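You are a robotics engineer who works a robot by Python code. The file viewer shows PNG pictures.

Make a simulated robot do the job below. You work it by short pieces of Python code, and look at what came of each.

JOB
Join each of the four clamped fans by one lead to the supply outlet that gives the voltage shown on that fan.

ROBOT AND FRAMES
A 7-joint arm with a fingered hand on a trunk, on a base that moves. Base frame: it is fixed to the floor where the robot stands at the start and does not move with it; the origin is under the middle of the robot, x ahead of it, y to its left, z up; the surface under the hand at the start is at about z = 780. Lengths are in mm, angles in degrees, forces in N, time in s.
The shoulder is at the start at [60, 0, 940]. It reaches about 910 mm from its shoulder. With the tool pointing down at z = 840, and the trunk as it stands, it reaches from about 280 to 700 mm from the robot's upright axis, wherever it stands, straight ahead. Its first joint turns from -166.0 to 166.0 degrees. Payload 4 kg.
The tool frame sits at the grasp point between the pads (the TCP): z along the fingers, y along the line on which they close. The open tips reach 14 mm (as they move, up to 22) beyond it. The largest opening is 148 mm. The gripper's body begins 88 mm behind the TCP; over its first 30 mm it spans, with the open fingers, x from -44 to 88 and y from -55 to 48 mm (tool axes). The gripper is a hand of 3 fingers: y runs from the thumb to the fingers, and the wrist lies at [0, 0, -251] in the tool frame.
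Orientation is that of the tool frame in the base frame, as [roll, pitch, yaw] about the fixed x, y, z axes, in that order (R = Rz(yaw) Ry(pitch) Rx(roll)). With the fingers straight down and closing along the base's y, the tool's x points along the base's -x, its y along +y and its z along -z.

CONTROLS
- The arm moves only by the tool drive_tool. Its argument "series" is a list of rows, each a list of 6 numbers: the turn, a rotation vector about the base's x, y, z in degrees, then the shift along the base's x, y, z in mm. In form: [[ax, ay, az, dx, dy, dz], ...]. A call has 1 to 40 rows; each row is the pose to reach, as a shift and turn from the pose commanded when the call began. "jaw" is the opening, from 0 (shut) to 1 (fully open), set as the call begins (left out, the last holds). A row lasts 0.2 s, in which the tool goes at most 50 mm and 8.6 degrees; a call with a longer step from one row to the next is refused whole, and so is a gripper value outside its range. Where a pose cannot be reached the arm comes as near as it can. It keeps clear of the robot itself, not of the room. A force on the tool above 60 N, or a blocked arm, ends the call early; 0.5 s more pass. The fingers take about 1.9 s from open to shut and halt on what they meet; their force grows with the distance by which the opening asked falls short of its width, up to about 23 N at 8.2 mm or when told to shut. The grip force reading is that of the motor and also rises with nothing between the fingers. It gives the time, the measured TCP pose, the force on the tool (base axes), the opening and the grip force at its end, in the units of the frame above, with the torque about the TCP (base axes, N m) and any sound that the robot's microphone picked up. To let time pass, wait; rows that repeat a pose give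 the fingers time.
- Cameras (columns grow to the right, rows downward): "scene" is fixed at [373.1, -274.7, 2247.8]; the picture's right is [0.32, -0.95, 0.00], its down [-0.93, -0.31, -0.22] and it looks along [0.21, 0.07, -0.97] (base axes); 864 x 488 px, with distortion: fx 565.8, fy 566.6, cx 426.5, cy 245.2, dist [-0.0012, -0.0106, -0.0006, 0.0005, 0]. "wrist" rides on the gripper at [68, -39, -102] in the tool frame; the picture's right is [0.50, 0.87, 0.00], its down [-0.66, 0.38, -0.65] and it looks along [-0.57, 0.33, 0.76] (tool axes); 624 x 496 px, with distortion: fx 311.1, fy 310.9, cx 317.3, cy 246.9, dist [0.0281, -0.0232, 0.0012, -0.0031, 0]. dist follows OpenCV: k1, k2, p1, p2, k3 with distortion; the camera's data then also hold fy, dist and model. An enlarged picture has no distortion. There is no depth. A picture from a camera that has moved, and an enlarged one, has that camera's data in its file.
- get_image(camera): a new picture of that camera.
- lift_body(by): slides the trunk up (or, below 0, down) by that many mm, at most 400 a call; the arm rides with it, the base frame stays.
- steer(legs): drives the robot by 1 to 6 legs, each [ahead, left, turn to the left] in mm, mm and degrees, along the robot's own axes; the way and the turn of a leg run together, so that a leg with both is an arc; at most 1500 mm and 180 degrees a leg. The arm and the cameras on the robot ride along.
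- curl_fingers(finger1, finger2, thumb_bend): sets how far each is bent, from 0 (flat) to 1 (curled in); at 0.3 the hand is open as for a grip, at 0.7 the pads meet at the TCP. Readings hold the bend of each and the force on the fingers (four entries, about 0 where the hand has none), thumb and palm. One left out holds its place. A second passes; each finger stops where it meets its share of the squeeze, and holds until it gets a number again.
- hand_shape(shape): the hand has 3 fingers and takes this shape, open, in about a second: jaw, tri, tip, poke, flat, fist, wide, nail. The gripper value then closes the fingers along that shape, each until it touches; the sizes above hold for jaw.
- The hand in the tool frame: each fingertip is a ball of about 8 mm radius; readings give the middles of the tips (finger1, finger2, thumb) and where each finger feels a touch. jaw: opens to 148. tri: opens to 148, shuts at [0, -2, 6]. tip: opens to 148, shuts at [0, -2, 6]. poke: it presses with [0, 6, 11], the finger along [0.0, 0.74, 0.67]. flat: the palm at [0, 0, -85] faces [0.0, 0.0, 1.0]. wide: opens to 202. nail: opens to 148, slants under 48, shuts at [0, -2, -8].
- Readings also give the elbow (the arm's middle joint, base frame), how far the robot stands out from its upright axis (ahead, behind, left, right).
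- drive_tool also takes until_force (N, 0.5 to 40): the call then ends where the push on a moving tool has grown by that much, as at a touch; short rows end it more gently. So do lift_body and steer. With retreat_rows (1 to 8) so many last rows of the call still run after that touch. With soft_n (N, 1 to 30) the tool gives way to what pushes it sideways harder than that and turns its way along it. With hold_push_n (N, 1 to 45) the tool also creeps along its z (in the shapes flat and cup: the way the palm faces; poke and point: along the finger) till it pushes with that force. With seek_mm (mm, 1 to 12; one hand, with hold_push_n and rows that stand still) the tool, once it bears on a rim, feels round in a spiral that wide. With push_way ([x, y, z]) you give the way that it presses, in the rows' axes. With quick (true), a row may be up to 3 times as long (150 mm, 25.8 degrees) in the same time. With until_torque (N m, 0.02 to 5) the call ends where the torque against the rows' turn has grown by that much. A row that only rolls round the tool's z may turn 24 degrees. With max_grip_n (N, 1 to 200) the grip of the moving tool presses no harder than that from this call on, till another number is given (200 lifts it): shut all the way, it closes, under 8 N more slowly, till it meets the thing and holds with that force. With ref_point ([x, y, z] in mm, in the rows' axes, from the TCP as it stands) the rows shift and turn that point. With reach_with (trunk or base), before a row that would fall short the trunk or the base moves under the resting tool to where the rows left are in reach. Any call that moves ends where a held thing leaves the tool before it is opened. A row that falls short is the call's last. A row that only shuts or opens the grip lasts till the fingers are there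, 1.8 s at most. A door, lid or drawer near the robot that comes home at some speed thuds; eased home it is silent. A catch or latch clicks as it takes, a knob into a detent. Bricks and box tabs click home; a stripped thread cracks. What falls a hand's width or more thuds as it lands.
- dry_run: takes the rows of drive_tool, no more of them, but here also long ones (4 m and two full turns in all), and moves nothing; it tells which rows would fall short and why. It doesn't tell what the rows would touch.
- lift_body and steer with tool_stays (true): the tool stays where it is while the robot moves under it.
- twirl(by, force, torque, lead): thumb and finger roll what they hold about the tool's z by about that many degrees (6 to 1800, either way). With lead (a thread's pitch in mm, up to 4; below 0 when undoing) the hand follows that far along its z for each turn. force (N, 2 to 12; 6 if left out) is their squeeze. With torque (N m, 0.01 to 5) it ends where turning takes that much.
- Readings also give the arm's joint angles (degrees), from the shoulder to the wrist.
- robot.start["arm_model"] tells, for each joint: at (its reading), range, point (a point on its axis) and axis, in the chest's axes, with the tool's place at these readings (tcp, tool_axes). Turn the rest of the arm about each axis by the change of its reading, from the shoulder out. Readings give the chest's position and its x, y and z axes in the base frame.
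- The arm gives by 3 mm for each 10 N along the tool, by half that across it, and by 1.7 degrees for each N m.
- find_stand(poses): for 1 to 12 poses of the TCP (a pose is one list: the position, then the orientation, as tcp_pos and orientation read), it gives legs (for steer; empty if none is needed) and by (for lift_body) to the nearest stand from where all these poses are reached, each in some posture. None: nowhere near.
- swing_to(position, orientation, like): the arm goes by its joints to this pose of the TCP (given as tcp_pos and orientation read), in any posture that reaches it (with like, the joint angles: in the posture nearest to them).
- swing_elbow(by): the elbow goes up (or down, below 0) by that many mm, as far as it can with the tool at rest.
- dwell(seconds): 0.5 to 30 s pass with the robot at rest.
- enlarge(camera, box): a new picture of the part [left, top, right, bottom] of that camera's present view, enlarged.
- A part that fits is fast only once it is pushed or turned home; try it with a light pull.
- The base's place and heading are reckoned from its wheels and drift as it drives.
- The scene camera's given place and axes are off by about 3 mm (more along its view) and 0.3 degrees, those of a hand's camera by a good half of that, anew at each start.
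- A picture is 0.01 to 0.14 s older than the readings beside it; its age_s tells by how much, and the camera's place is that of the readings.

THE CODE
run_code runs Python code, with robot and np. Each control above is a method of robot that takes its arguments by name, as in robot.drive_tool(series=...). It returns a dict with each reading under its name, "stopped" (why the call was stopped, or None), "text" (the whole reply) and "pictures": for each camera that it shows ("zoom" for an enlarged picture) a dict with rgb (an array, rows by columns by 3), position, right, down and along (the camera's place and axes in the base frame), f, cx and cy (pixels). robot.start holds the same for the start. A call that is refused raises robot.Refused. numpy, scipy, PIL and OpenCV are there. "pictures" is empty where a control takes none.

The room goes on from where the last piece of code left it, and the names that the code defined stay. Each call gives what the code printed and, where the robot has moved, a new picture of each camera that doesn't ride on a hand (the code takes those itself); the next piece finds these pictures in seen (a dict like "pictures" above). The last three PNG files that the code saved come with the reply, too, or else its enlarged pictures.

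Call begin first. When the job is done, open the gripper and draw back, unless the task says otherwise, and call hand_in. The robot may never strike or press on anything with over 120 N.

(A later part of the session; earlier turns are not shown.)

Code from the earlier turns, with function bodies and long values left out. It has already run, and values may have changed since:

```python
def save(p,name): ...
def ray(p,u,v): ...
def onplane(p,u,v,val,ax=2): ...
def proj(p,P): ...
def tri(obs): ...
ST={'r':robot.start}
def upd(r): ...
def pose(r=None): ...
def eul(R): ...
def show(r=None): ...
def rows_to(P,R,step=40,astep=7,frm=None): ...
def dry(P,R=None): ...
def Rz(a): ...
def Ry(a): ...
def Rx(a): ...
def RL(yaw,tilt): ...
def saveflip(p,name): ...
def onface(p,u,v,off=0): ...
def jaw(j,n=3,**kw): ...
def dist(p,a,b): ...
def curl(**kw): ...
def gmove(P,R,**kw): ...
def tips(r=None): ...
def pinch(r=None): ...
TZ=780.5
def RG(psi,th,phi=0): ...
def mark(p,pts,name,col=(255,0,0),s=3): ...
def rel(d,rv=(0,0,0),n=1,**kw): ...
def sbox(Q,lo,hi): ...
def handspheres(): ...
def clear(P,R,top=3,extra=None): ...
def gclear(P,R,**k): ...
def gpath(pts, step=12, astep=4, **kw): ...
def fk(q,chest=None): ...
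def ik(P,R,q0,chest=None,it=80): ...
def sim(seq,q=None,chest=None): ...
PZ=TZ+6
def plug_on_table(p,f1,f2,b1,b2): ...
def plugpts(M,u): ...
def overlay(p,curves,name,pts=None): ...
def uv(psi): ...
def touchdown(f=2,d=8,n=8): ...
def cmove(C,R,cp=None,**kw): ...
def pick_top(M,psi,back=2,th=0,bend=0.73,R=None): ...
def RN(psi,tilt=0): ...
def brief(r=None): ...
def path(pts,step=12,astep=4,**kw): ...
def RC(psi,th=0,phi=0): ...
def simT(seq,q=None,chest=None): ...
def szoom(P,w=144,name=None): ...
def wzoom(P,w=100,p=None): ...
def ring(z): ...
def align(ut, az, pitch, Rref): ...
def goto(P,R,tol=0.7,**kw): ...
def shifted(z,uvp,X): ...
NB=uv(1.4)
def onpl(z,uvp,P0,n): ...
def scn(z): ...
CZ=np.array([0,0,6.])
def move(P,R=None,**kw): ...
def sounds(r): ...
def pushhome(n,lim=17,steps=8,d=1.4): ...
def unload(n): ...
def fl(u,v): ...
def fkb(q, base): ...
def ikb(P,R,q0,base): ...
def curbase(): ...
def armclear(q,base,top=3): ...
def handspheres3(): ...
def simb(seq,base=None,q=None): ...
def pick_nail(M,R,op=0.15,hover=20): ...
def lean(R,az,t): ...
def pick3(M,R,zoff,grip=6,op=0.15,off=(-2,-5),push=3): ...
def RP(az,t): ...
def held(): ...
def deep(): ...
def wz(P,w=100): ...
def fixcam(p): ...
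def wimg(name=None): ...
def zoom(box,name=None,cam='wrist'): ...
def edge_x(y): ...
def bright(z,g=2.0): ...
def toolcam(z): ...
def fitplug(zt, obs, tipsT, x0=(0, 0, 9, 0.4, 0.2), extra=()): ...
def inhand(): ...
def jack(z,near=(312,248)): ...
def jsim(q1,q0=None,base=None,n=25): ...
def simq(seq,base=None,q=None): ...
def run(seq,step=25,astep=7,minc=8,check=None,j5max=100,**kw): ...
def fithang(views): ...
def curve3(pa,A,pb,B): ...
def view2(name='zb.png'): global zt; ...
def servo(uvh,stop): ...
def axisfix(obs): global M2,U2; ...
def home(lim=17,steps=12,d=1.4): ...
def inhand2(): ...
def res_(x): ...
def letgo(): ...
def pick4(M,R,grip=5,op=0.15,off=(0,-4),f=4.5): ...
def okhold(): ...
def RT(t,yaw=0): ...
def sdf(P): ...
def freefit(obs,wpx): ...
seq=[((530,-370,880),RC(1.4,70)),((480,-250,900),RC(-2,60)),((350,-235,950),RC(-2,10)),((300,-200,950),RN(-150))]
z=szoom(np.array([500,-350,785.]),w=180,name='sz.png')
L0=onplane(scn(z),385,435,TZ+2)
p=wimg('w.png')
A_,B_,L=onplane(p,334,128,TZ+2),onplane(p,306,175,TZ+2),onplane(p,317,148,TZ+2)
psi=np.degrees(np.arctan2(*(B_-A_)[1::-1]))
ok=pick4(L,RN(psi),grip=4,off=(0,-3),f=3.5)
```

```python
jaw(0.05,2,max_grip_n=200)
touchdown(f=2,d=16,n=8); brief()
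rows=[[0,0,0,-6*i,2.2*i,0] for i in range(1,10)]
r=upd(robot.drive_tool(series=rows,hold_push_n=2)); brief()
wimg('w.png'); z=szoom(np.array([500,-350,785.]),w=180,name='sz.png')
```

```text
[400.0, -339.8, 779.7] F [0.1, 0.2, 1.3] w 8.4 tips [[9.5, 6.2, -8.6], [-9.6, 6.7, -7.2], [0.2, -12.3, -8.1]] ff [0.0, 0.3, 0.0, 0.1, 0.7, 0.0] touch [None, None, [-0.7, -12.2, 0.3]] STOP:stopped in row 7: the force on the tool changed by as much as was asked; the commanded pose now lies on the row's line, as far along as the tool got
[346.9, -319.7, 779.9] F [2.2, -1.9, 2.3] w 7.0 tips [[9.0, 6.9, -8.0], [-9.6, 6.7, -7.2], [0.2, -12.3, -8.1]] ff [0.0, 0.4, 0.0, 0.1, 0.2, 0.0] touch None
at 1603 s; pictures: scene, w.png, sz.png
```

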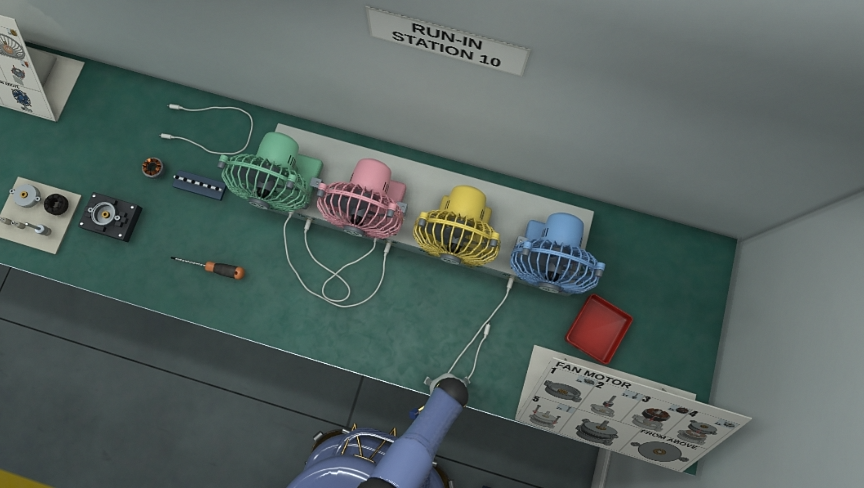

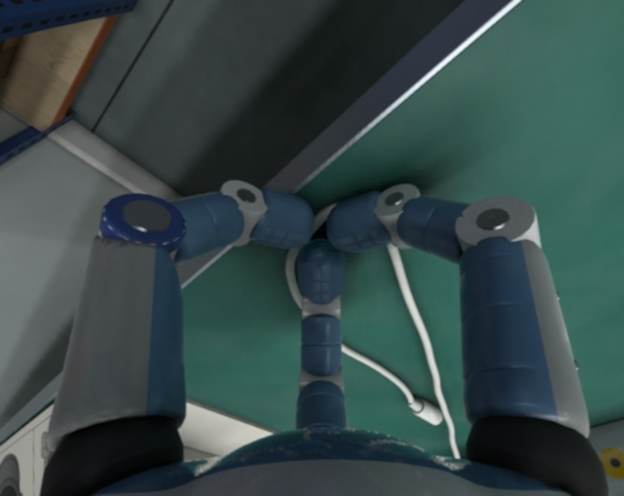

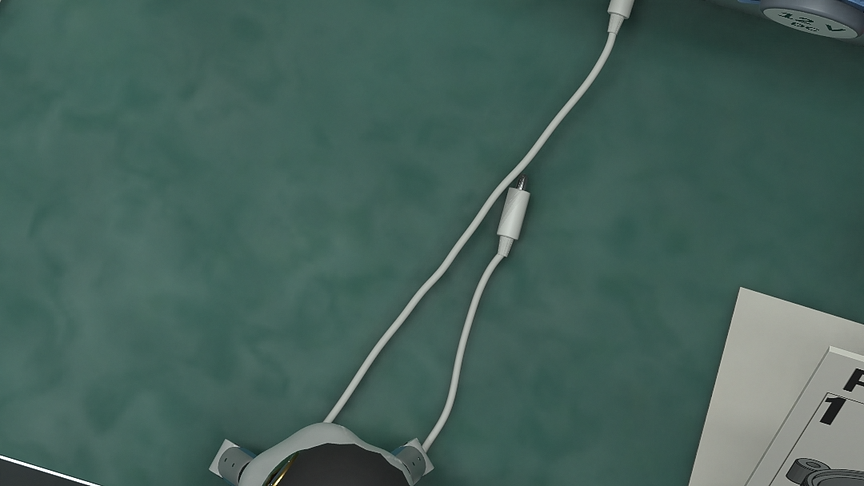

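```python
rows=[[0,0,-3.5*i,0.3*i,7*i,0] for i in range(1,11)]
r=upd(robot.drive_tool(series=rows,hold_push_n=2)); brief()
rel([0,0,30],n=3); jaw(0.15,1)
run([((330,-200,900),RN(-90))],step=25)
z=szoom(np.array([500,-350,785.]),w=180,name='sz.png')
```

```text
[352.3, -251.6, 780.8] F [6.2, -5.6, 2.0] w 6.5 tips [[10.0, 7.8, -7.1], [-9.6, 6.7, -7.2], [-0.2, -10.4, -8.2]] ff [0.0, 0.0, 0.0, 0.1, 0.1, 0.0] touch None 
[329.9, -201.2, 901.6] [-14.5, 10.0, -13.0, 118.0, 2.5, 52.7, 0.3] [0.1, 0.0, 0.0, 0.0, 0.1, 0.1]
at 1609 s; pictures: scene, sz.png
```

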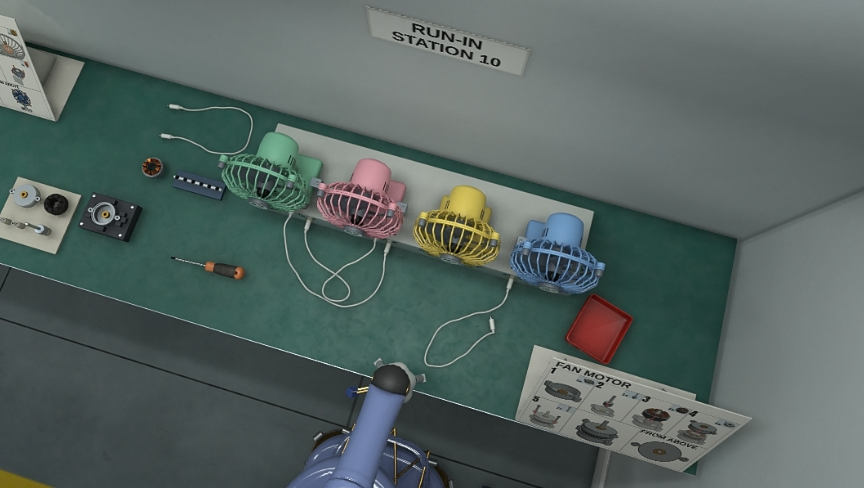

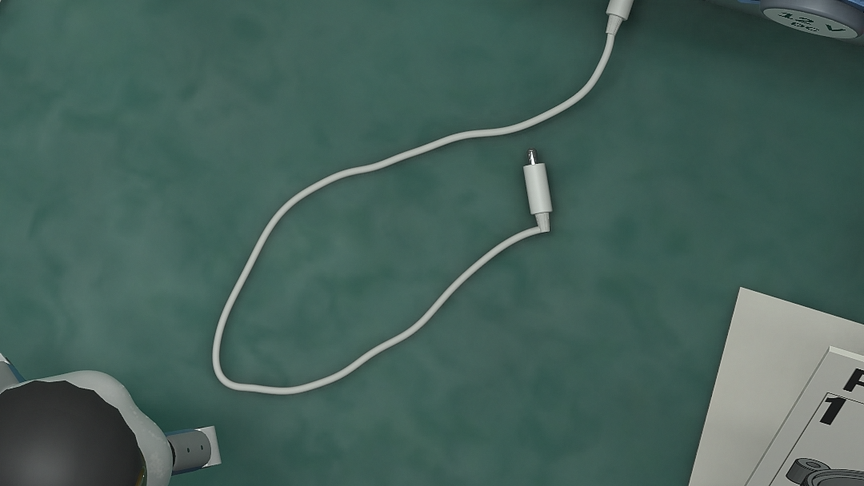

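```python
zs=szoom(np.array([650,-400,811.]),w=48,name='zs.png')
OD=np.array([8,16,0.])
M0=onplane(scn(z),537,188,PZ); print(M0,clear(M0*[1,1,0]+[0,0,780],RN(26)),clear(M0*[1,1,0]+[0,0,840],RN(26)))
M0=M0+[2,20,0]
ok=run([((480,-340,870),RN(-30)),(M0+[-10,0,50],RN(26))],step=25,astep=8); upd(robot.dwell(seconds=0.5))
z=wzoom(M0,w=170); save(z,'z.png')
```

```text
[ 546.4 -398.1  786.5] [(1, 'table', 'f30'), (48, 'cage', 'wrist'), (51, 'sign', 'cam')] [(43, 'sign', 'cam'), (44, 'cage', 'body'), (61, 'table', 'f30')]
[481.5, -340.0, 868.0] [11.1, 37.6, -3.6, 80.8, 2.8, 62.0, -75.1] [0.0, 0.1, 0.0, 0.0, 0.0, 0.0] 
[538.6, -376.4, 837.5] [20.0, 51.8, 8.9, 60.8, -7.3, 67.9, -127.6] [0.0, 0.0, 0.1, 0.0, 0.0, 0.1]
at 1614 s; pictures: scene, zs.png, z.png
```

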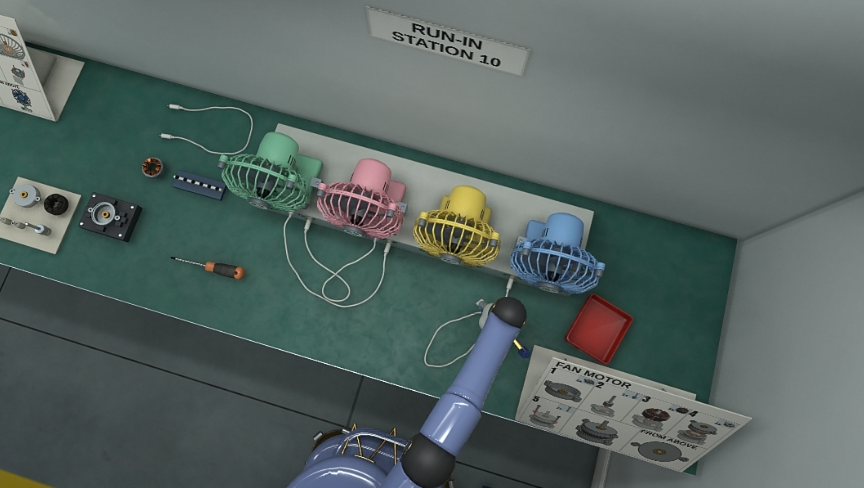

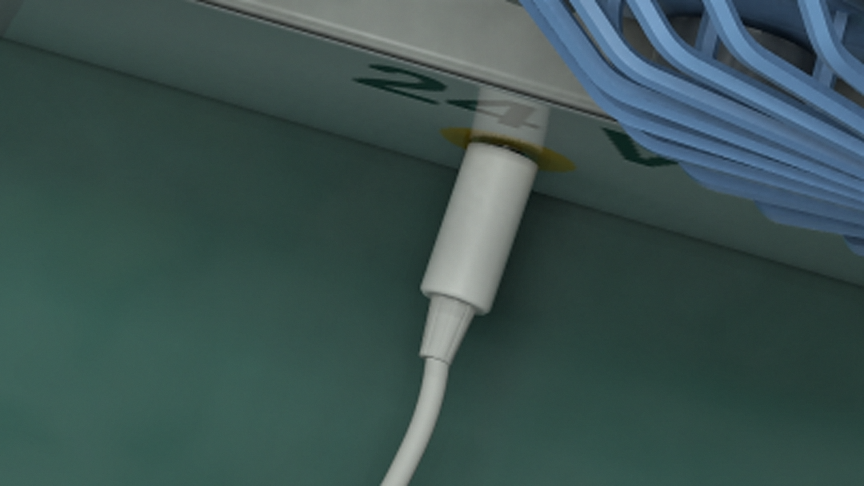

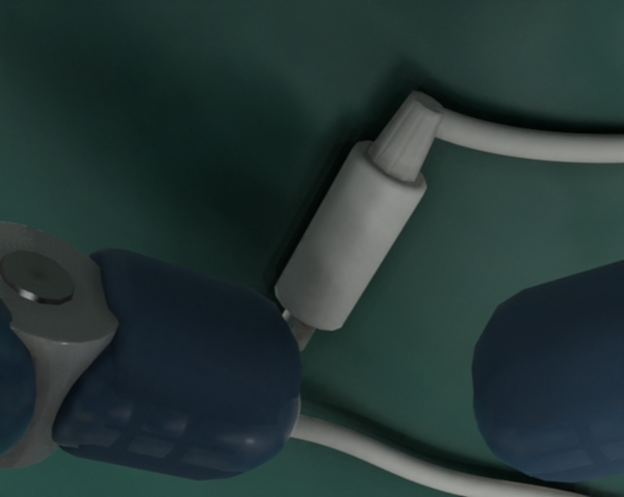

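```python
M,psi=plug_on_table(z,(275,291),(342,328),(358,143),(427,184))
Q=onplane(z,520,137,TZ+3)-M; print('cord s %.1f t %.1f'%(Q@uv(psi),Q@uv(psi+90)))
seq=[(M+[-15,5,70],RN(psi)),((420,-350,870),RN(-30)),((250,-360,830),RN(-90)),((235,-365,720),RN(-92)),((240,-365,650),RN(-95))]
print('\n'.join(simq(seq)[4]))
ok=pick4(M,RN(psi),op=0.125,off=(2.5,-3.5),f=3.5); print(ok,deep())
```

```text
mid [ 543.3 -376.1  786.5] psi 27.7 len 26.8
cord s -24.1 t 14.5
[ 528.3 -371.1  856.5] q [  20.2   48.4    9.3   63.7   -7.5   68.4 -128.8] err 0.0 (48, 'sign', 'cam') (75, 'cage', 'fore')
[ 420. -350.  870.] q [ 14.1  28.4  -3.   96.3   1.7  55.3 -77.6] err 0.0 (49, 'sign', 'cam') (90, 'cage', 'fore')
[ 250. -360.  830.] q [ 10.2  11.8 -17.6 132.2   5.9  36.7 -32.1] err 0.0 (63, 'table', 'f150') (150, 'sign', 'fore')
[ 235. -365.  720.] q [ 19.7  29.   -9.6 136.4  17.5  15.6 -42.9] err 0.0 (50, 'table', 'f30') (167, 'sign', 'fore')
[ 240. -365.  650.] q [ 25.5  42.4  -2.8 132.9  21.7   5.1 -44. ] err 0.0 (38, 'table', 'body') (110, 'table', 'fore')
[545.5, -372.1, 779.4] F [-0.3, -0.2, 1.5] w 18.8 tips [[13.6, 7.7, -8.7], [-14.5, 9.3, -8.0], [-0.3, -17.1, -8.3]] ff [0.7, 0.3, 0.0, 0.1, 0.1, 0.0] touch [[14.4, 1.8, -6.8], None, None] STOP:stopped in row 8: the force on the tool changed by as much as was asked; the commanded pose now lies on the row's line, as far along as the tool got
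[545.0, -371.4, 778.5] F [0.4, -1.3, 2.8] w 15.2 tips [[10.4, 7.3, -9.7], [-10.8, 7.5, -9.7], [-0.4, -14.5, -9.3]] ff [2.1, 4.7, 0.0, 0.0, 5.8, 0.1] touch [[9.6, 0.6, -8.6], [-9.4, 4.6, -6.2], [0.6, -11.5, -7.0]] 
[545.4, -371.6, 789.3] F [0.0, -0.4, -0.7] w 14.3 tips [[10.4, 7.3, -9.7], [-10.8, 7.5, -9.7], [0.0, -15.6, -7.4]] ff [1.1, 2.7, 0.0, 0.0, 3.1, 0.0] touch [[9.9, 0.9, -8.4], [-7.7, 3.0, -7.4], [1.2, -9.1, -7.7]] 
True True
at 1622 s; pictures: scene, g.png
```

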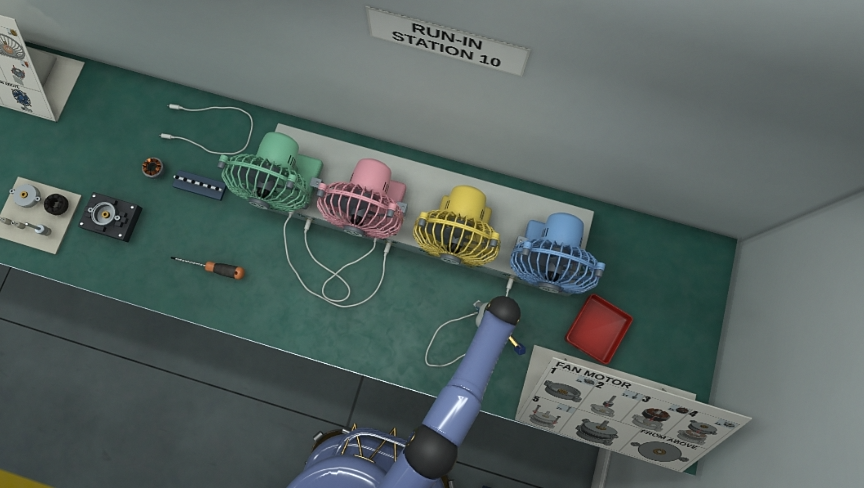

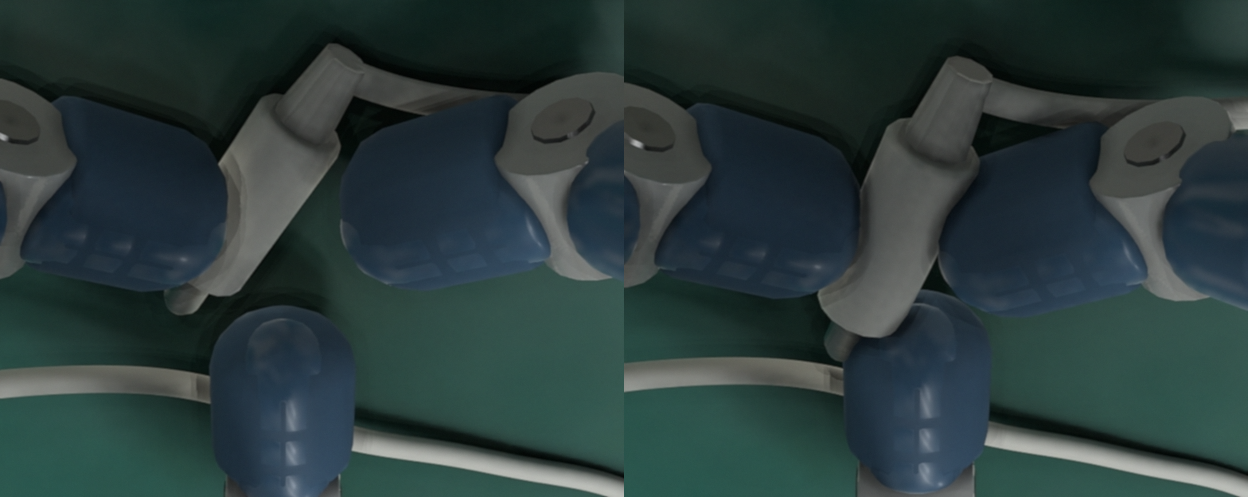

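```python
seq=[(M+[-15,5,70],RN(psi)),((420,-350,880),RN(-30)),((250,-360,850),RN(-90)),((235,-350,720),RN(-92)),((242,-335,650),RN(-95))]
ok=run(seq,step=22,astep=8,check=held)
print(ST['r']['wrist_force'])
jaw(0.3,4,max_grip_n=200); print(sounds(ST['r']))
run([((215,-330,700),RN(-92)),((215,-300,820),RN(-90))],step=20)
r=upd(robot.steer(legs=[[-100,0,0]])); print(curbase())
r=upd(robot.hand_shape(shape='tri')); jaw(0.2,1,max_grip_n=200)
z=szoom(np.array([450,-330,785.]),w=200,name='sz.png')
```

```text
[526.6, -370.9, 857.4] [20.4, 48.0, 9.9, 64.3, -8.0, 68.6, -128.5] [1.0, 2.7, 0.0, 0.1, 3.3, 0.0] [[10.0, 1.0, -8.6], [-8.0, 3.2, -6.8], [1.1, -10.2, -7.7]]
[420.7, -350.5, 878.1] [14.7, 27.7, -1.8, 95.8, 0.5, 56.6, -76.4] [1.7, 3.7, 0.0, 0.0, 4.6, 0.0] [[8.0, 1.3, -6.5], [-7.4, 4.4, -7.0], [0.9, -10.6, -6.7]]
[248.8, -358.2, 850.1] [12.1, 8.1, -15.0, 131.8, 3.1, 40.1, -29.5] [1.2, 2.8, 0.0, 0.0, 3.6, 0.1] [[10.0, 0.9, -8.4], [-7.0, 2.8, -7.7], [0.6, -9.9, -6.8]]
[235.8, -352.2, 721.8] [19.8, 28.1, -7.3, 137.3, 14.2, 15.4, -38.1] [2.0, 4.1, 0.1, 0.0, 4.7, 0.0] [[8.0, 1.3, -6.3], [-6.1, 2.7, -7.9], [1.4, -8.6, -7.0]]
[244.6, -333.8, 648.6] [20.5, 42.3, -2.0, 134.5, 18.6, 3.7, -35.1] [2.1, 3.7, 0.1, 0.0, 4.4, 0.0] [[7.6, 0.4, -5.4], [-7.3, 3.0, -7.0], [0.9, -8.8, -6.4]]
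[-0.3, -0.2, 0.9]
[]
[213.9, -328.1, 700.4] [20.6, 30.2, -3.7, 143.0, 15.5, 6.8, -37.2] [0.1, 0.0, 0.0, 0.1, 0.0, 0.1] 
[215.2, -301.0, 821.2] [3.4, 5.3, -15.5, 143.2, 2.2, 31.7, -20.8] [0.0, 0.1, 0.0, 0.0, 0.0, 0.0] 
(-198.4, -217.0, 0.1, 995.5)
at 1642 s; pictures: scene, sz.png
```

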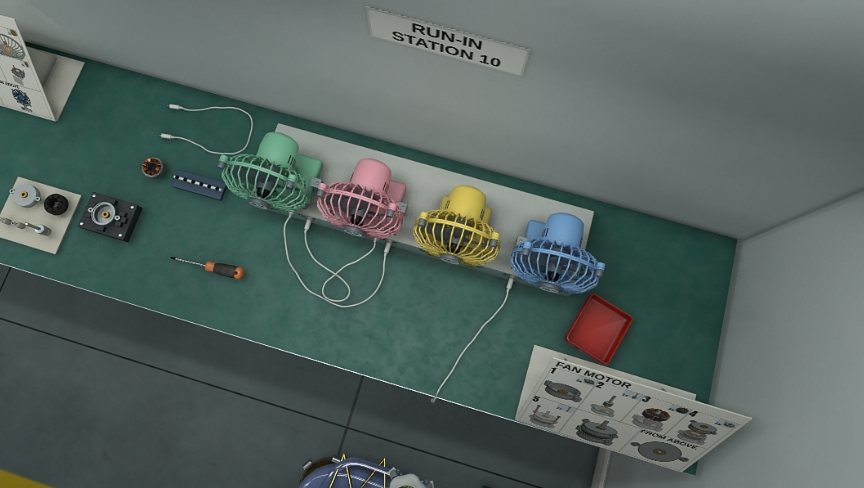

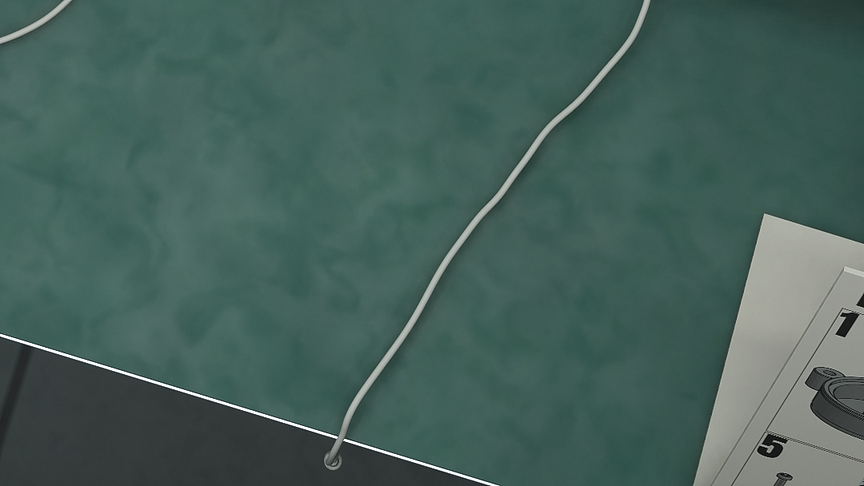

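```python
Rj=RC(1.4,84)@Rz(12)
Jy=np.array([683,-260,871.])
seq=[((230,-250,930),RN(-120)),((340,-235,950),RC(-2,10)),((470,-240,900),RC(-2,55)),(Jy+[-140,0,0],Rj)]
ok=run(seq,step=25,astep=7)
def survey(J,Rj,offs):
    obs=[]
    for k,d in enumerate(offs):
        if not run([(J+d,Rj)],step=18): break
        upd(robot.dwell(seconds=0.5)); w=wimg('w.png' if k==1 else None); zc=bright(wzoom(J,w=104,p=w)); e=jack(zc); print(e)
        if e and min(e[1])/max(e[1])>0.7: obs.append((zc,*e[0]))
        if k==1: save(zc,'zb.png')
    X,res=tri(obs); print(X,res); return X
if ok: JY=survey(Jy,Rj,[[-130,0,0],[-75,-25,-8],[-80,-55,0],[-85,20,-10],[-70,-5,-15]])
```

```text
[229.1, -251.3, 932.0] [-5.8, 7.1, -12.0, 115.5, 1.6, 57.5, 22.9] [0.0, 0.1, 0.0, 0.1, 0.0, 0.0] 
[340.2, -235.3, 949.0] [-9.5, 17.4, -14.4, 99.4, 6.0, 54.3, 55.3] [0.0, 0.1, 0.1, 0.0, 0.1, 0.0] 
[469.5, -239.0, 900.7] [11.6, 26.8, 11.5, 117.0, 11.6, -18.9, 45.5] [0.0, 0.1, 0.1, 0.0, 0.0, 0.1] 
[545.1, -259.3, 869.3] [23.4, 53.0, 20.9, 107.7, -11.0, -60.4, 59.4] [0.0, 0.0, 0.0, 0.0, 0.1, 0.0] 
[552.8, -260.2, 872.4] [23.3, 53.2, 21.1, 106.1, -11.0, -58.8, 59.8] [0.1, 0.0, 0.1, 0.1, 0.0, 0.0] 
((276.9613342285156, 215.5171356201172), (53.75263977050781, 55.66594696044922), 166.27890014648438)
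[608.2, -284.4, 862.8] [22.9, 59.6, 20.5, 91.0, -14.3, -49.6, 62.1] [0.0, 0.1, 0.1, 0.0, 0.1, 0.0] 
((268.43463134765625, 208.71290588378906), (71.75910949707031, 78.4770278930664), 154.18023681640625)
[603.0, -316.3, 871.2] [26.5, 58.5, 20.4, 91.5, -18.8, -48.6, 65.1] [0.1, 0.0, 0.1, 0.1, 0.1, 0.0] 
((258.5823669433594, 197.16378784179688), (73.1119613647461, 92.10801696777344), 153.25543212890625)
[597.4, -240.8, 859.9] [19.2, 58.7, 21.5, 95.2, -8.3, -54.0, 57.4] [0.0, 0.0, 0.0, 0.0, 0.0, 0.0] 
((296.55194091796875, 224.64602661132812), (57.1473274230957, 63.00667190551758), 73.11188507080078)
[611.8, -262.9, 855.6] [20.9, 60.9, 21.0, 90.4, -11.9, -51.0, 59.7] [0.1, 0.0, 0.0, 0.0, 0.1, 0.0] 
((274.44317626953125, 222.3406982421875), (70.80426788330078, 71.59124755859375), 67.19161224365234)
[ 677.5 -254.4  872.1] [1.0, 0.1, 0.6, 0.9, 0.9]
at 1665 s; pictures: scene, w.png, zb.png
```

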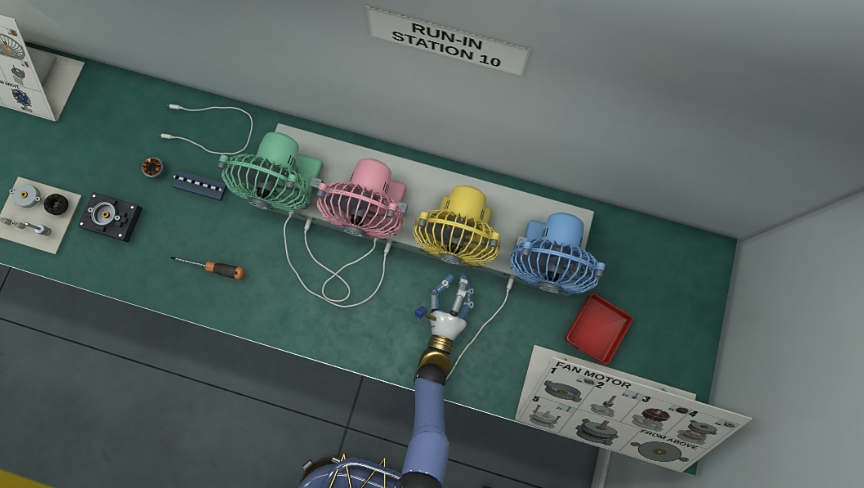

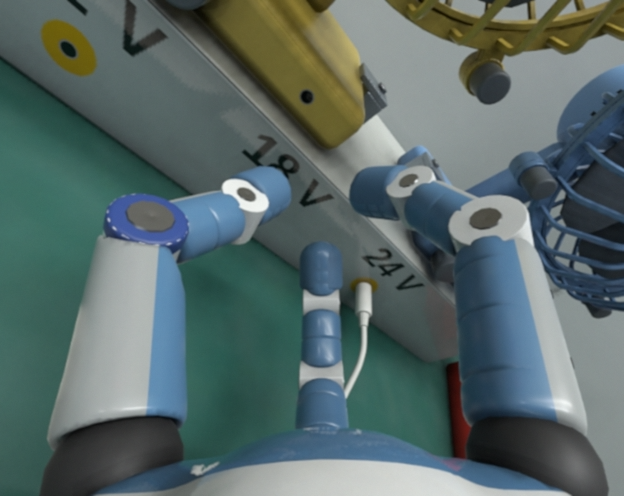

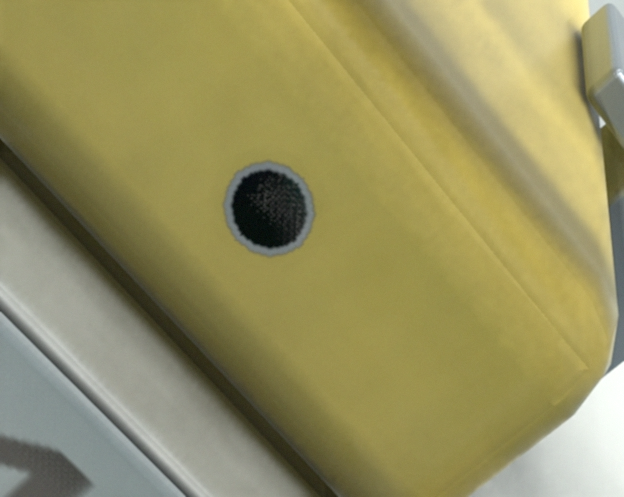

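```python
seq=[((520,-250,885),RC(0,75)),((470,-240,900),RC(-2,55)),((340,-235,950),RC(-2,10)),((270,-250,930),RC(90,0)),((205,-270,850),RC(180,-3)),((205,-275,740),RC(180,-16))]
ok=run(seq,step=28,astep=8); jaw(0.28,3); p1=wimg('w0.png')
Rh=RC(180,-29); Mh=np.array([312,-292,590.])
if ok: run([(Mh+[-80,35,50],Rh)],step=18); upd(robot.dwell(seconds=0.5)); pc=wimg('w.png')
```

```text
[522.3, -251.9, 886.5] [19.7, 42.1, 17.9, 113.7, -4.2, -48.4, 50.0] [0.1, 0.0, 0.1, 0.0, 0.0, 0.0] 
[468.5, -241.4, 899.9] [13.7, 26.6, 13.4, 117.4, 11.5, -19.0, 44.5] [0.1, 0.1, 0.0, 0.0, 0.0, 0.0] 
[339.5, -234.7, 949.3] [-16.4, 17.4, -22.6, 100.5, 8.8, 53.3, 52.6] [0.0, 0.0, 0.0, 0.0, 0.0, 0.1] 
[270.5, -250.3, 929.4] [-3.1, 13.5, -8.6, 107.2, 1.7, 59.1, -36.3] [0.1, 0.0, 0.0, 0.0, 0.0, 0.0] 
[203.4, -268.1, 851.8] [10.7, 10.0, 2.1, 128.6, -0.4, 38.6, -128.0] [0.0, 0.0, 0.0, 0.0, 0.0, 0.0] 
[207.1, -277.3, 740.1] [20.2, 24.7, 8.7, 142.1, 3.2, -2.2, -136.1] [0.1, 0.0, 0.0, 0.1, 0.1, 0.0] 
[231.5, -255.8, 639.5] [20.9, 51.3, 11.3, 141.5, 1.6, -40.4, -137.6] [0.1, 0.0, 0.0, 0.0, 0.1, 0.0]
at 1686 s; pictures: scene, w0.png, w.png
```

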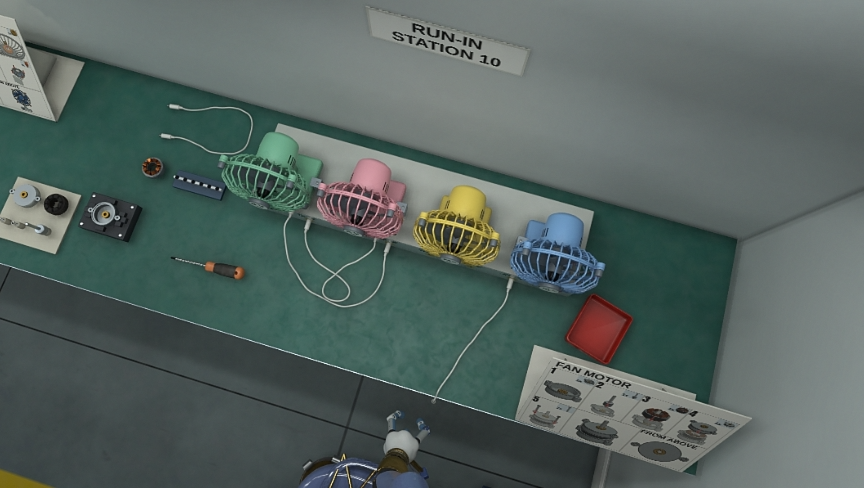

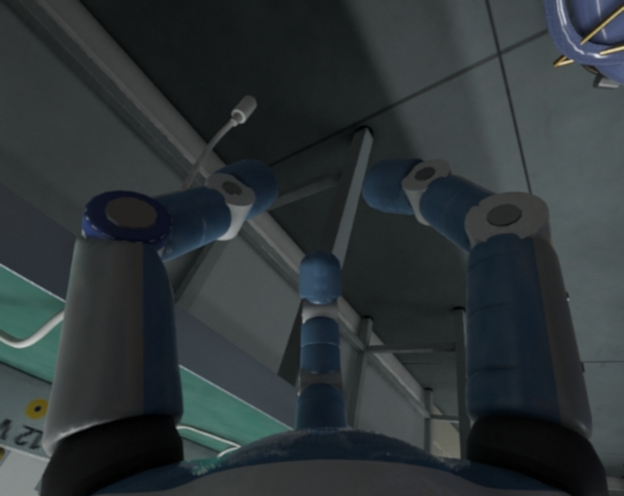

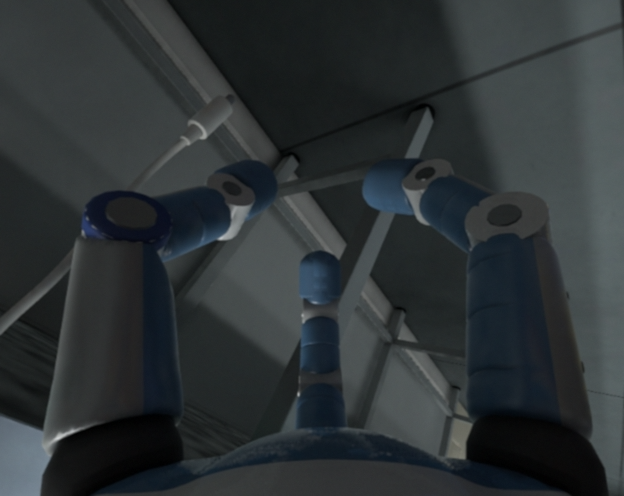

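```python
Mh,res=tri([(p1,244,109),(pc,210,117)]); print(Mh,res)
za=bright(wzoom(Mh,w=104,p=pc)); save(za,'za.png')
run([(Mh+[-45,-15,5],Rh)],step=14); upd(robot.dwell(seconds=0.5)); pb=wimg('w.png'); zb=bright(wzoom(Mh,w=124,p=pb)); save(zb,'zb.png')
```

```text
[ 310.7 -299.8  588.2] [0.3, 0.3]
[265.7, -314.4, 593.7] [28.0, 59.6, 8.5, 128.8, -8.3, -34.8, -137.5] [0.0, 0.0, 0.0, 0.1, 0.0, 0.1]
at 1693 s; pictures: scene, za.png, w.png, zb.png
```

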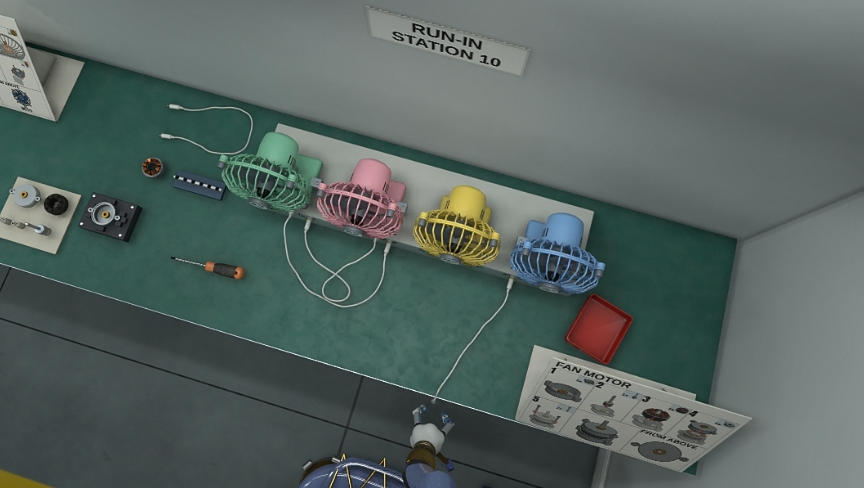

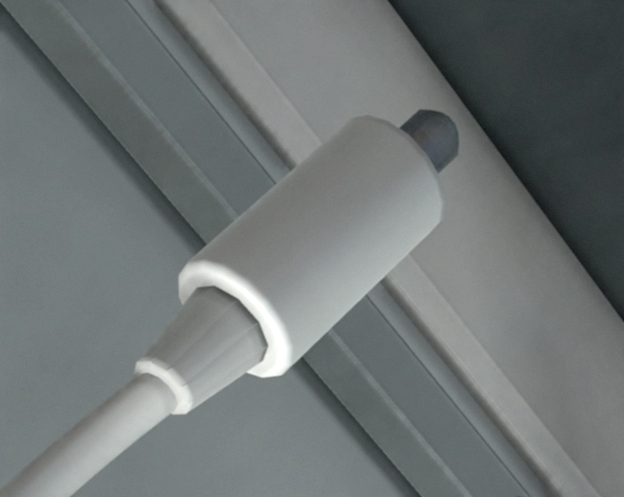

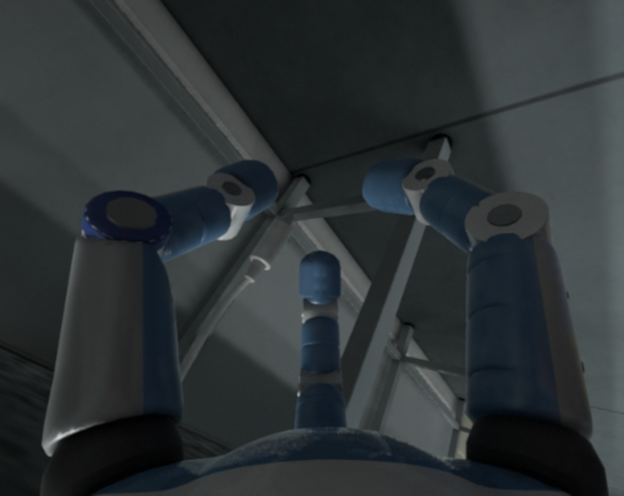

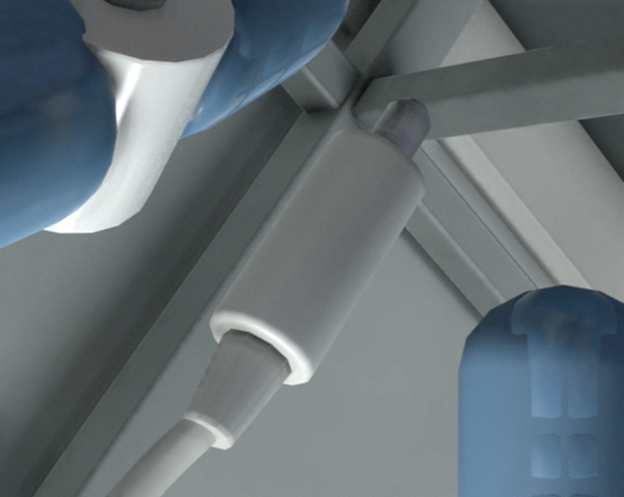

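```python
Mh,Uh=fithang([(za,[(-12.7,234,319),(-23,163,387),(19.5,431,140)]),(zb,[(-12.7,260,350),(-23,208,430),(19.5,406,121)])])
Rh=RC(180,-28); G=Mh-Uh*3.0
def centre(G,Rh,az=0):
    cmove(G-uv(az)*30,Rh,cp=CZ,step=10)
    cmove(G,Rh,cp=CZ,step=5); upd(robot.dwell(seconds=0.5))
    for i in range(2):
        e=pose()[0]+pose()[1]@CZ-G
        if np.linalg.norm(e)<1.3: break
        cmove(G,Rh,cp=CZ,step=5); upd(robot.dwell(seconds=0.5))
    upd(robot.dwell(seconds=1.0)); print('chuck err',pose()[0]+pose()[1]@CZ-G,ST['r']['joint angles'])
    zb=bright(zoom([240,140,410,310])); overlay(zb,plugpts(Mh,Uh),'zb.png',pts=[pose()[0]+pose()[1]@CZ])
centre(G,Rh)
seq=[((250,-290,630),RC(180,-24)),((228,-270,760),RC(180,-12)),((250,-250,940),RC(180,0)),((290,-240,960),RC(90,0)),((340,-235,955),RC(-2,10)),((470,-240,905),RC(-2,55)),(JY+[-130,0,5],Rj)]
print('\n'.join(simq(seq)[4]))
```

```text
M [ 308.1 -300.1  589.5] u [0.01, -0.0, -1.0] cost 1.5
chuck err [0.  0.3 0.7] [24.0, 58.6, 10.0, 122.6, -2.6, -26.9, -138.4]
[ 250. -290.  630.] q [  23.7   50.7    9.4  133.8   -0.8  -26.9 -138.3] err 0.0 (41, 'table', 'body') (116, 'table', 'fore')
[ 228. -270.  760.] q [  11.6   23.     2.2  135.2    6.4   10.1 -135.7] err 0.0 (61, 'table', 'f150') (162, 'table', 'fore')
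[ 250. -250.  940.] q [   2.8    9.7   -2.4  110.5    0.5   59.8 -125.2] err 0.0 (72, 'table', 'f150') (207, 'rack', 'chest')
[ 290. -240.  960.] q [ -7.   15.  -12.1 100.    3.4  65.4 -36. ] err 0.0 (171, 'table', 'f150') (207, 'rack', 'chest')
[ 340. -235.  955.] q [-18.8  17.6 -25.6  99.5   9.8  54.9  52. ] err 0.0 (174, 'table', 'f150') (207, 'rack', 'chest')
[ 470. -240.  905.] q [ 21.5  27.5  23.  116.9  21.2 -19.3  32. ] err 0.0 (111, 'table', 'f150') (207, 'rack', 'chest')
[ 547.5 -254.4  877.1] q [ 33.3  56.6  34.9 107.5 -10.7 -57.3  47.7] err 0.0 (57, 'table', 'f150') (88, 'table', 'fore')
at 1701 s; pictures: scene, zb.png
```

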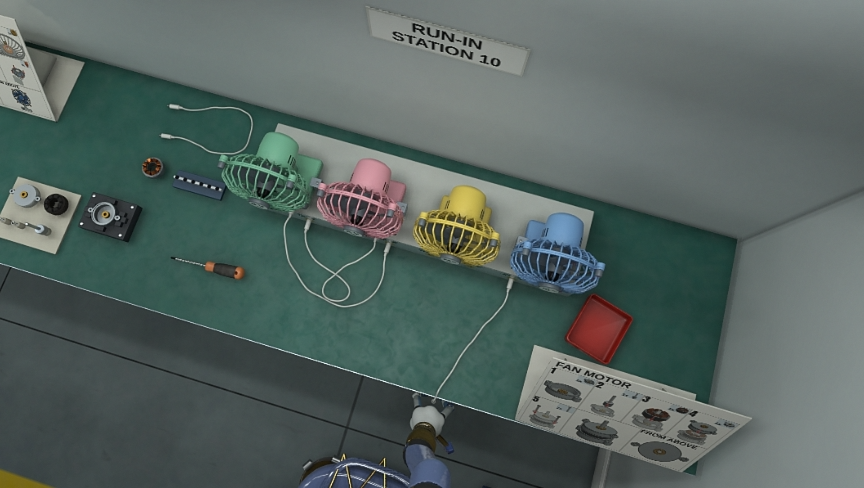

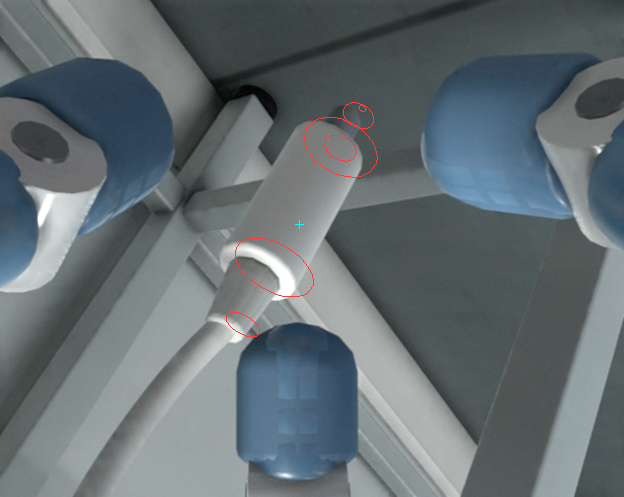

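```python
jaw(0.16,2)
r=jaw(0,4,max_grip_n=6); brief()
zt=inhand(); save(zt,'za.png')
if held():
    ok=run(seq,step=28,astep=8,check=held)
upd(robot.dwell(seconds=0.5)); brief()
zt=inhand(); save(zt,'zb.png'); w1=wimg('w.png')
```

```text
[305.3, -299.8, 598.5] F [0.7, -0.2, -0.3] w 9.4 tips [[10.7, 6.4, 5.0], [-10.7, 6.2, 5.8], [-0.3, -11.3, 5.7]] ff [2.8, 4.1, 0.0, 0.0, 3.8, 0.0] touch [[4.8, 4.1, 7.0], [-6.0, 3.5, 4.7], [-1.5, -5.3, 5.3]] 
[249.2, -288.8, 631.0] [22.8, 50.4, 8.7, 134.3, -1.4, -27.5, -137.0] [3.9, 5.4, 0.0, 0.0, 5.3, 0.1] [[4.5, 4.5, 7.0], [-5.4, 4.0, 5.2], [-1.1, -4.9, 4.8]]
[228.0, -270.9, 760.8] [13.7, 23.0, 4.2, 135.1, 1.7, 10.0, -131.6] [4.0, 5.3, 0.0, 0.0, 4.9, 0.1] [[4.6, 4.3, 5.8], [-6.2, 3.9, 4.8], [-1.2, -5.0, 5.7]]
[251.7, -249.2, 938.6] [5.4, 9.8, 0.7, 110.5, -0.3, 59.6, -124.6] [4.1, 5.3, 0.1, 0.0, 4.7, 0.0] [[5.3, 4.5, 5.8], [-6.1, 4.1, 4.3], [-1.6, -5.2, 5.2]]
[288.7, -242.3, 959.5] [-3.6, 14.4, -8.3, 100.5, 2.5, 64.9, -35.5] [4.1, 5.3, 0.1, 0.0, 4.8, 0.1] [[4.9, 3.7, 5.9], [-5.7, 4.7, 4.9], [-1.7, -4.7, 4.9]]
[340.9, -233.1, 954.7] [-14.8, 17.1, -20.5, 99.3, 7.9, 55.0, 53.5] [4.2, 5.3, 0.0, 0.1, 4.9, 0.0] [[4.6, 4.2, 6.5], [-6.0, 4.0, 5.5], [0.4, -5.0, 4.3]]
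[467.4, -240.9, 906.2] [19.4, 26.6, 20.2, 117.4, 19.0, -18.9, 35.0] [3.9, 4.9, 0.0, 0.1, 4.6, 0.1] [[4.3, 4.4, 6.2], [-5.8, 3.7, 5.3], [-0.1, -4.8, 5.3]]
[549.1, -252.7, 875.4] [30.9, 55.6, 31.7, 107.2, -11.0, -57.6, 50.8] [4.0, 5.0, 0.0, 0.1, 4.3, 0.0] [[5.1, 3.1, 5.5], [-5.4, 4.0, 4.9], [0.2, -4.6, 5.5]]
[549.7, -252.6, 875.4] F [0.2, 0.3, 0.7] w 10.2 tips [[9.9, 6.3, 4.1], [-10.7, 6.2, 5.8], [-0.2, -11.1, 4.8]] ff [4.0, 5.0, 0.0, 0.0, 4.4, 0.0] touch [[4.8, 3.0, 4.9], [-6.4, 4.6, 5.9], [-0.5, -4.3, 5.0]]
at 1721 s; pictures: scene, za.png, zb.png, w.png
```

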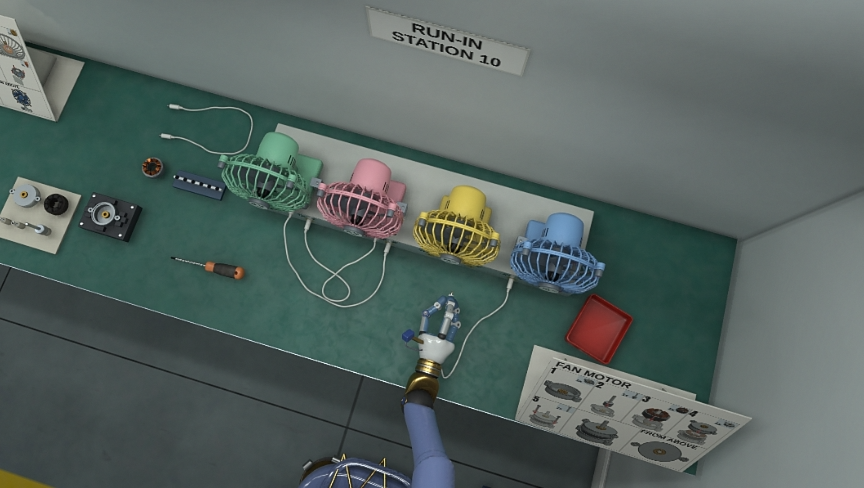

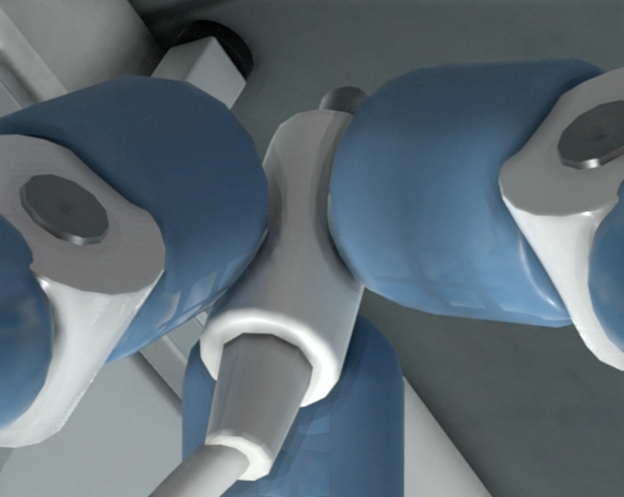

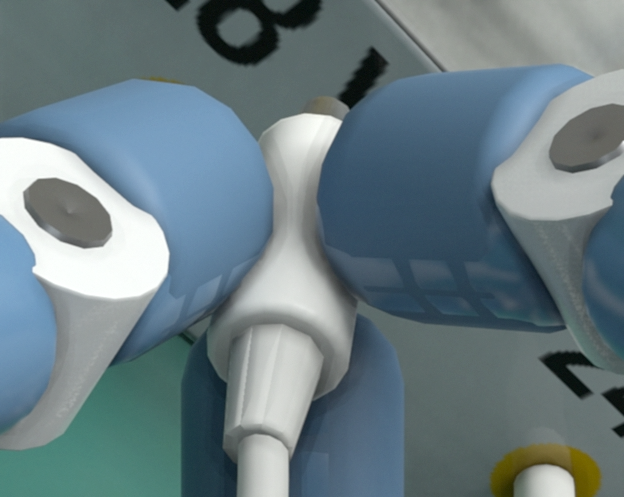

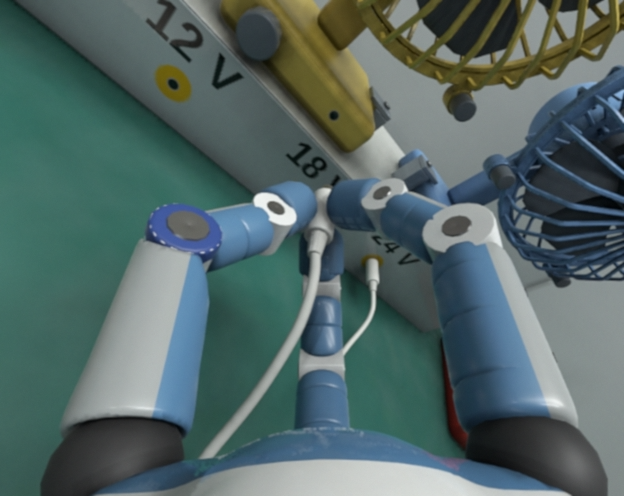

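```python
MT,UT=fitplug(zt,[(-12.7,280,349),(-23,258,446),(19.5,326,117)],ST['r']['fingertips']); TP=MT+UT*22.3
Hh=JY+NB*3; OD=np.array([3,19,0.])
Ri=align(UT,1.4,-2,RC(1.4,85)@Rz(15)); print(np.round(Ri[:,2],3).tolist(),clear(Hh+NB*5-Ri@TP-OD,Ri))
cmove(Hh-NB*40,Ri,cp=TP,step=12,astep=3,until_force=5)
cmove(Hh-NB*6,Ri,cp=TP,step=5,astep=3,until_force=4); upd(robot.dwell(seconds=0.5)); brief()
zt=inhand(); p_,R_=pose(); overlay(zt,plugpts(MT,UT),'zb.png',pts=[R_.T@(Hh-p_)]); print(jack(zt,(320,60)))
```

```text
M [ 0.9  1.5 10.9] u [0.19, 0.07, 0.98] tilt 11.4 az 19.4 cost 1.9 tip [ 5.1  3.  32.8]
[0.986, 0.039, -0.163] [(13, 'cage', 'f30'), (17, 'supply', 'f150'), (20, 'fanbase', 'f30')]
[643.4, -253.8, 872.3] F [-0.1, 0.8, 0.2] w 10.2 tips [[9.9, 6.3, 4.1], [-10.7, 6.2, 5.8], [-0.2, -11.1, 4.8]] ff [4.1, 5.1, 0.1, 0.0, 4.3, 0.0] touch [[5.1, 3.8, 5.1], [-5.7, 3.5, 5.2], [-0.9, -5.4, 5.2]] 
((342.0541687011719, 62.38749313354492), (54.595401763916016, 63.15080642700195), 97.37078857421875)
at 1727 s; pictures: scene, zb.png
```

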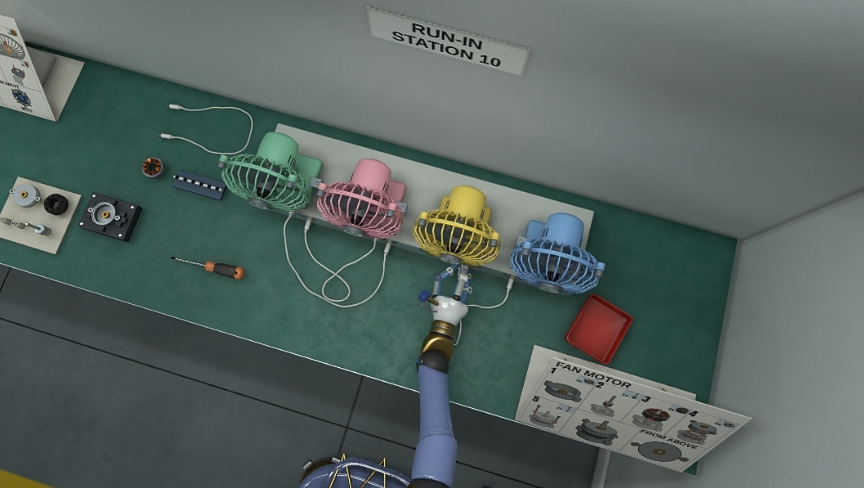

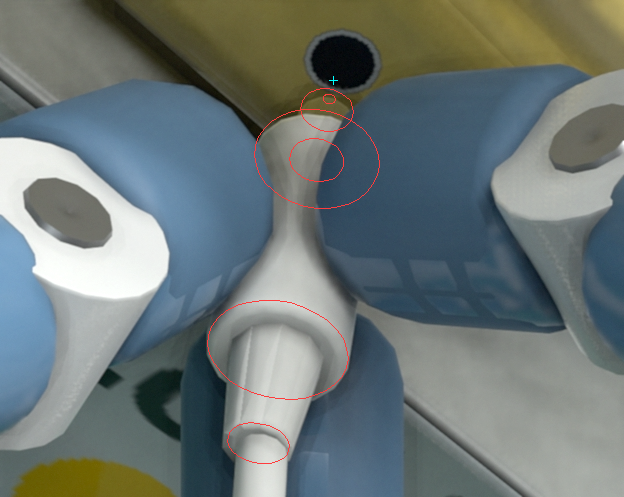

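```python
TP=onpl(zt,(328,108),TP,UT); Hh=Hh+NB*1.5
d=servo((342,62.4),0); lat=d-NB*(d@NB)
rel(lat,n=1)
r=rel(NB*(d@NB+3.5),n=8,until_force=3.0); brief()
upd(robot.dwell(seconds=0.5)); print(ST['r']['mean force'],pose()[0]+pose()[1]@TP)
zt=inhand(); overlay(zt,plugpts(MT,UT),'zb.png')
```

```text
hole-tip [5.3 0.8 1.9]
[648.7, -252.9, 875.5] F [0.3, -0.4, 0.2] w 10.2 tips [[9.9, 6.3, 4.1], [-10.7, 6.2, 5.8], [-0.2, -11.1, 4.8]] ff [4.0, 5.0, 0.1, 0.1, 4.4, 0.1] touch [[4.6, 2.9, 4.8], [-6.0, 4.0, 4.4], [-0.5, -5.2, 4.7]] 
[-0.25, 0.24, -0.37] [ 682.  -253.9  874.8]
at 1729 s; pictures: scene, zb.png
```

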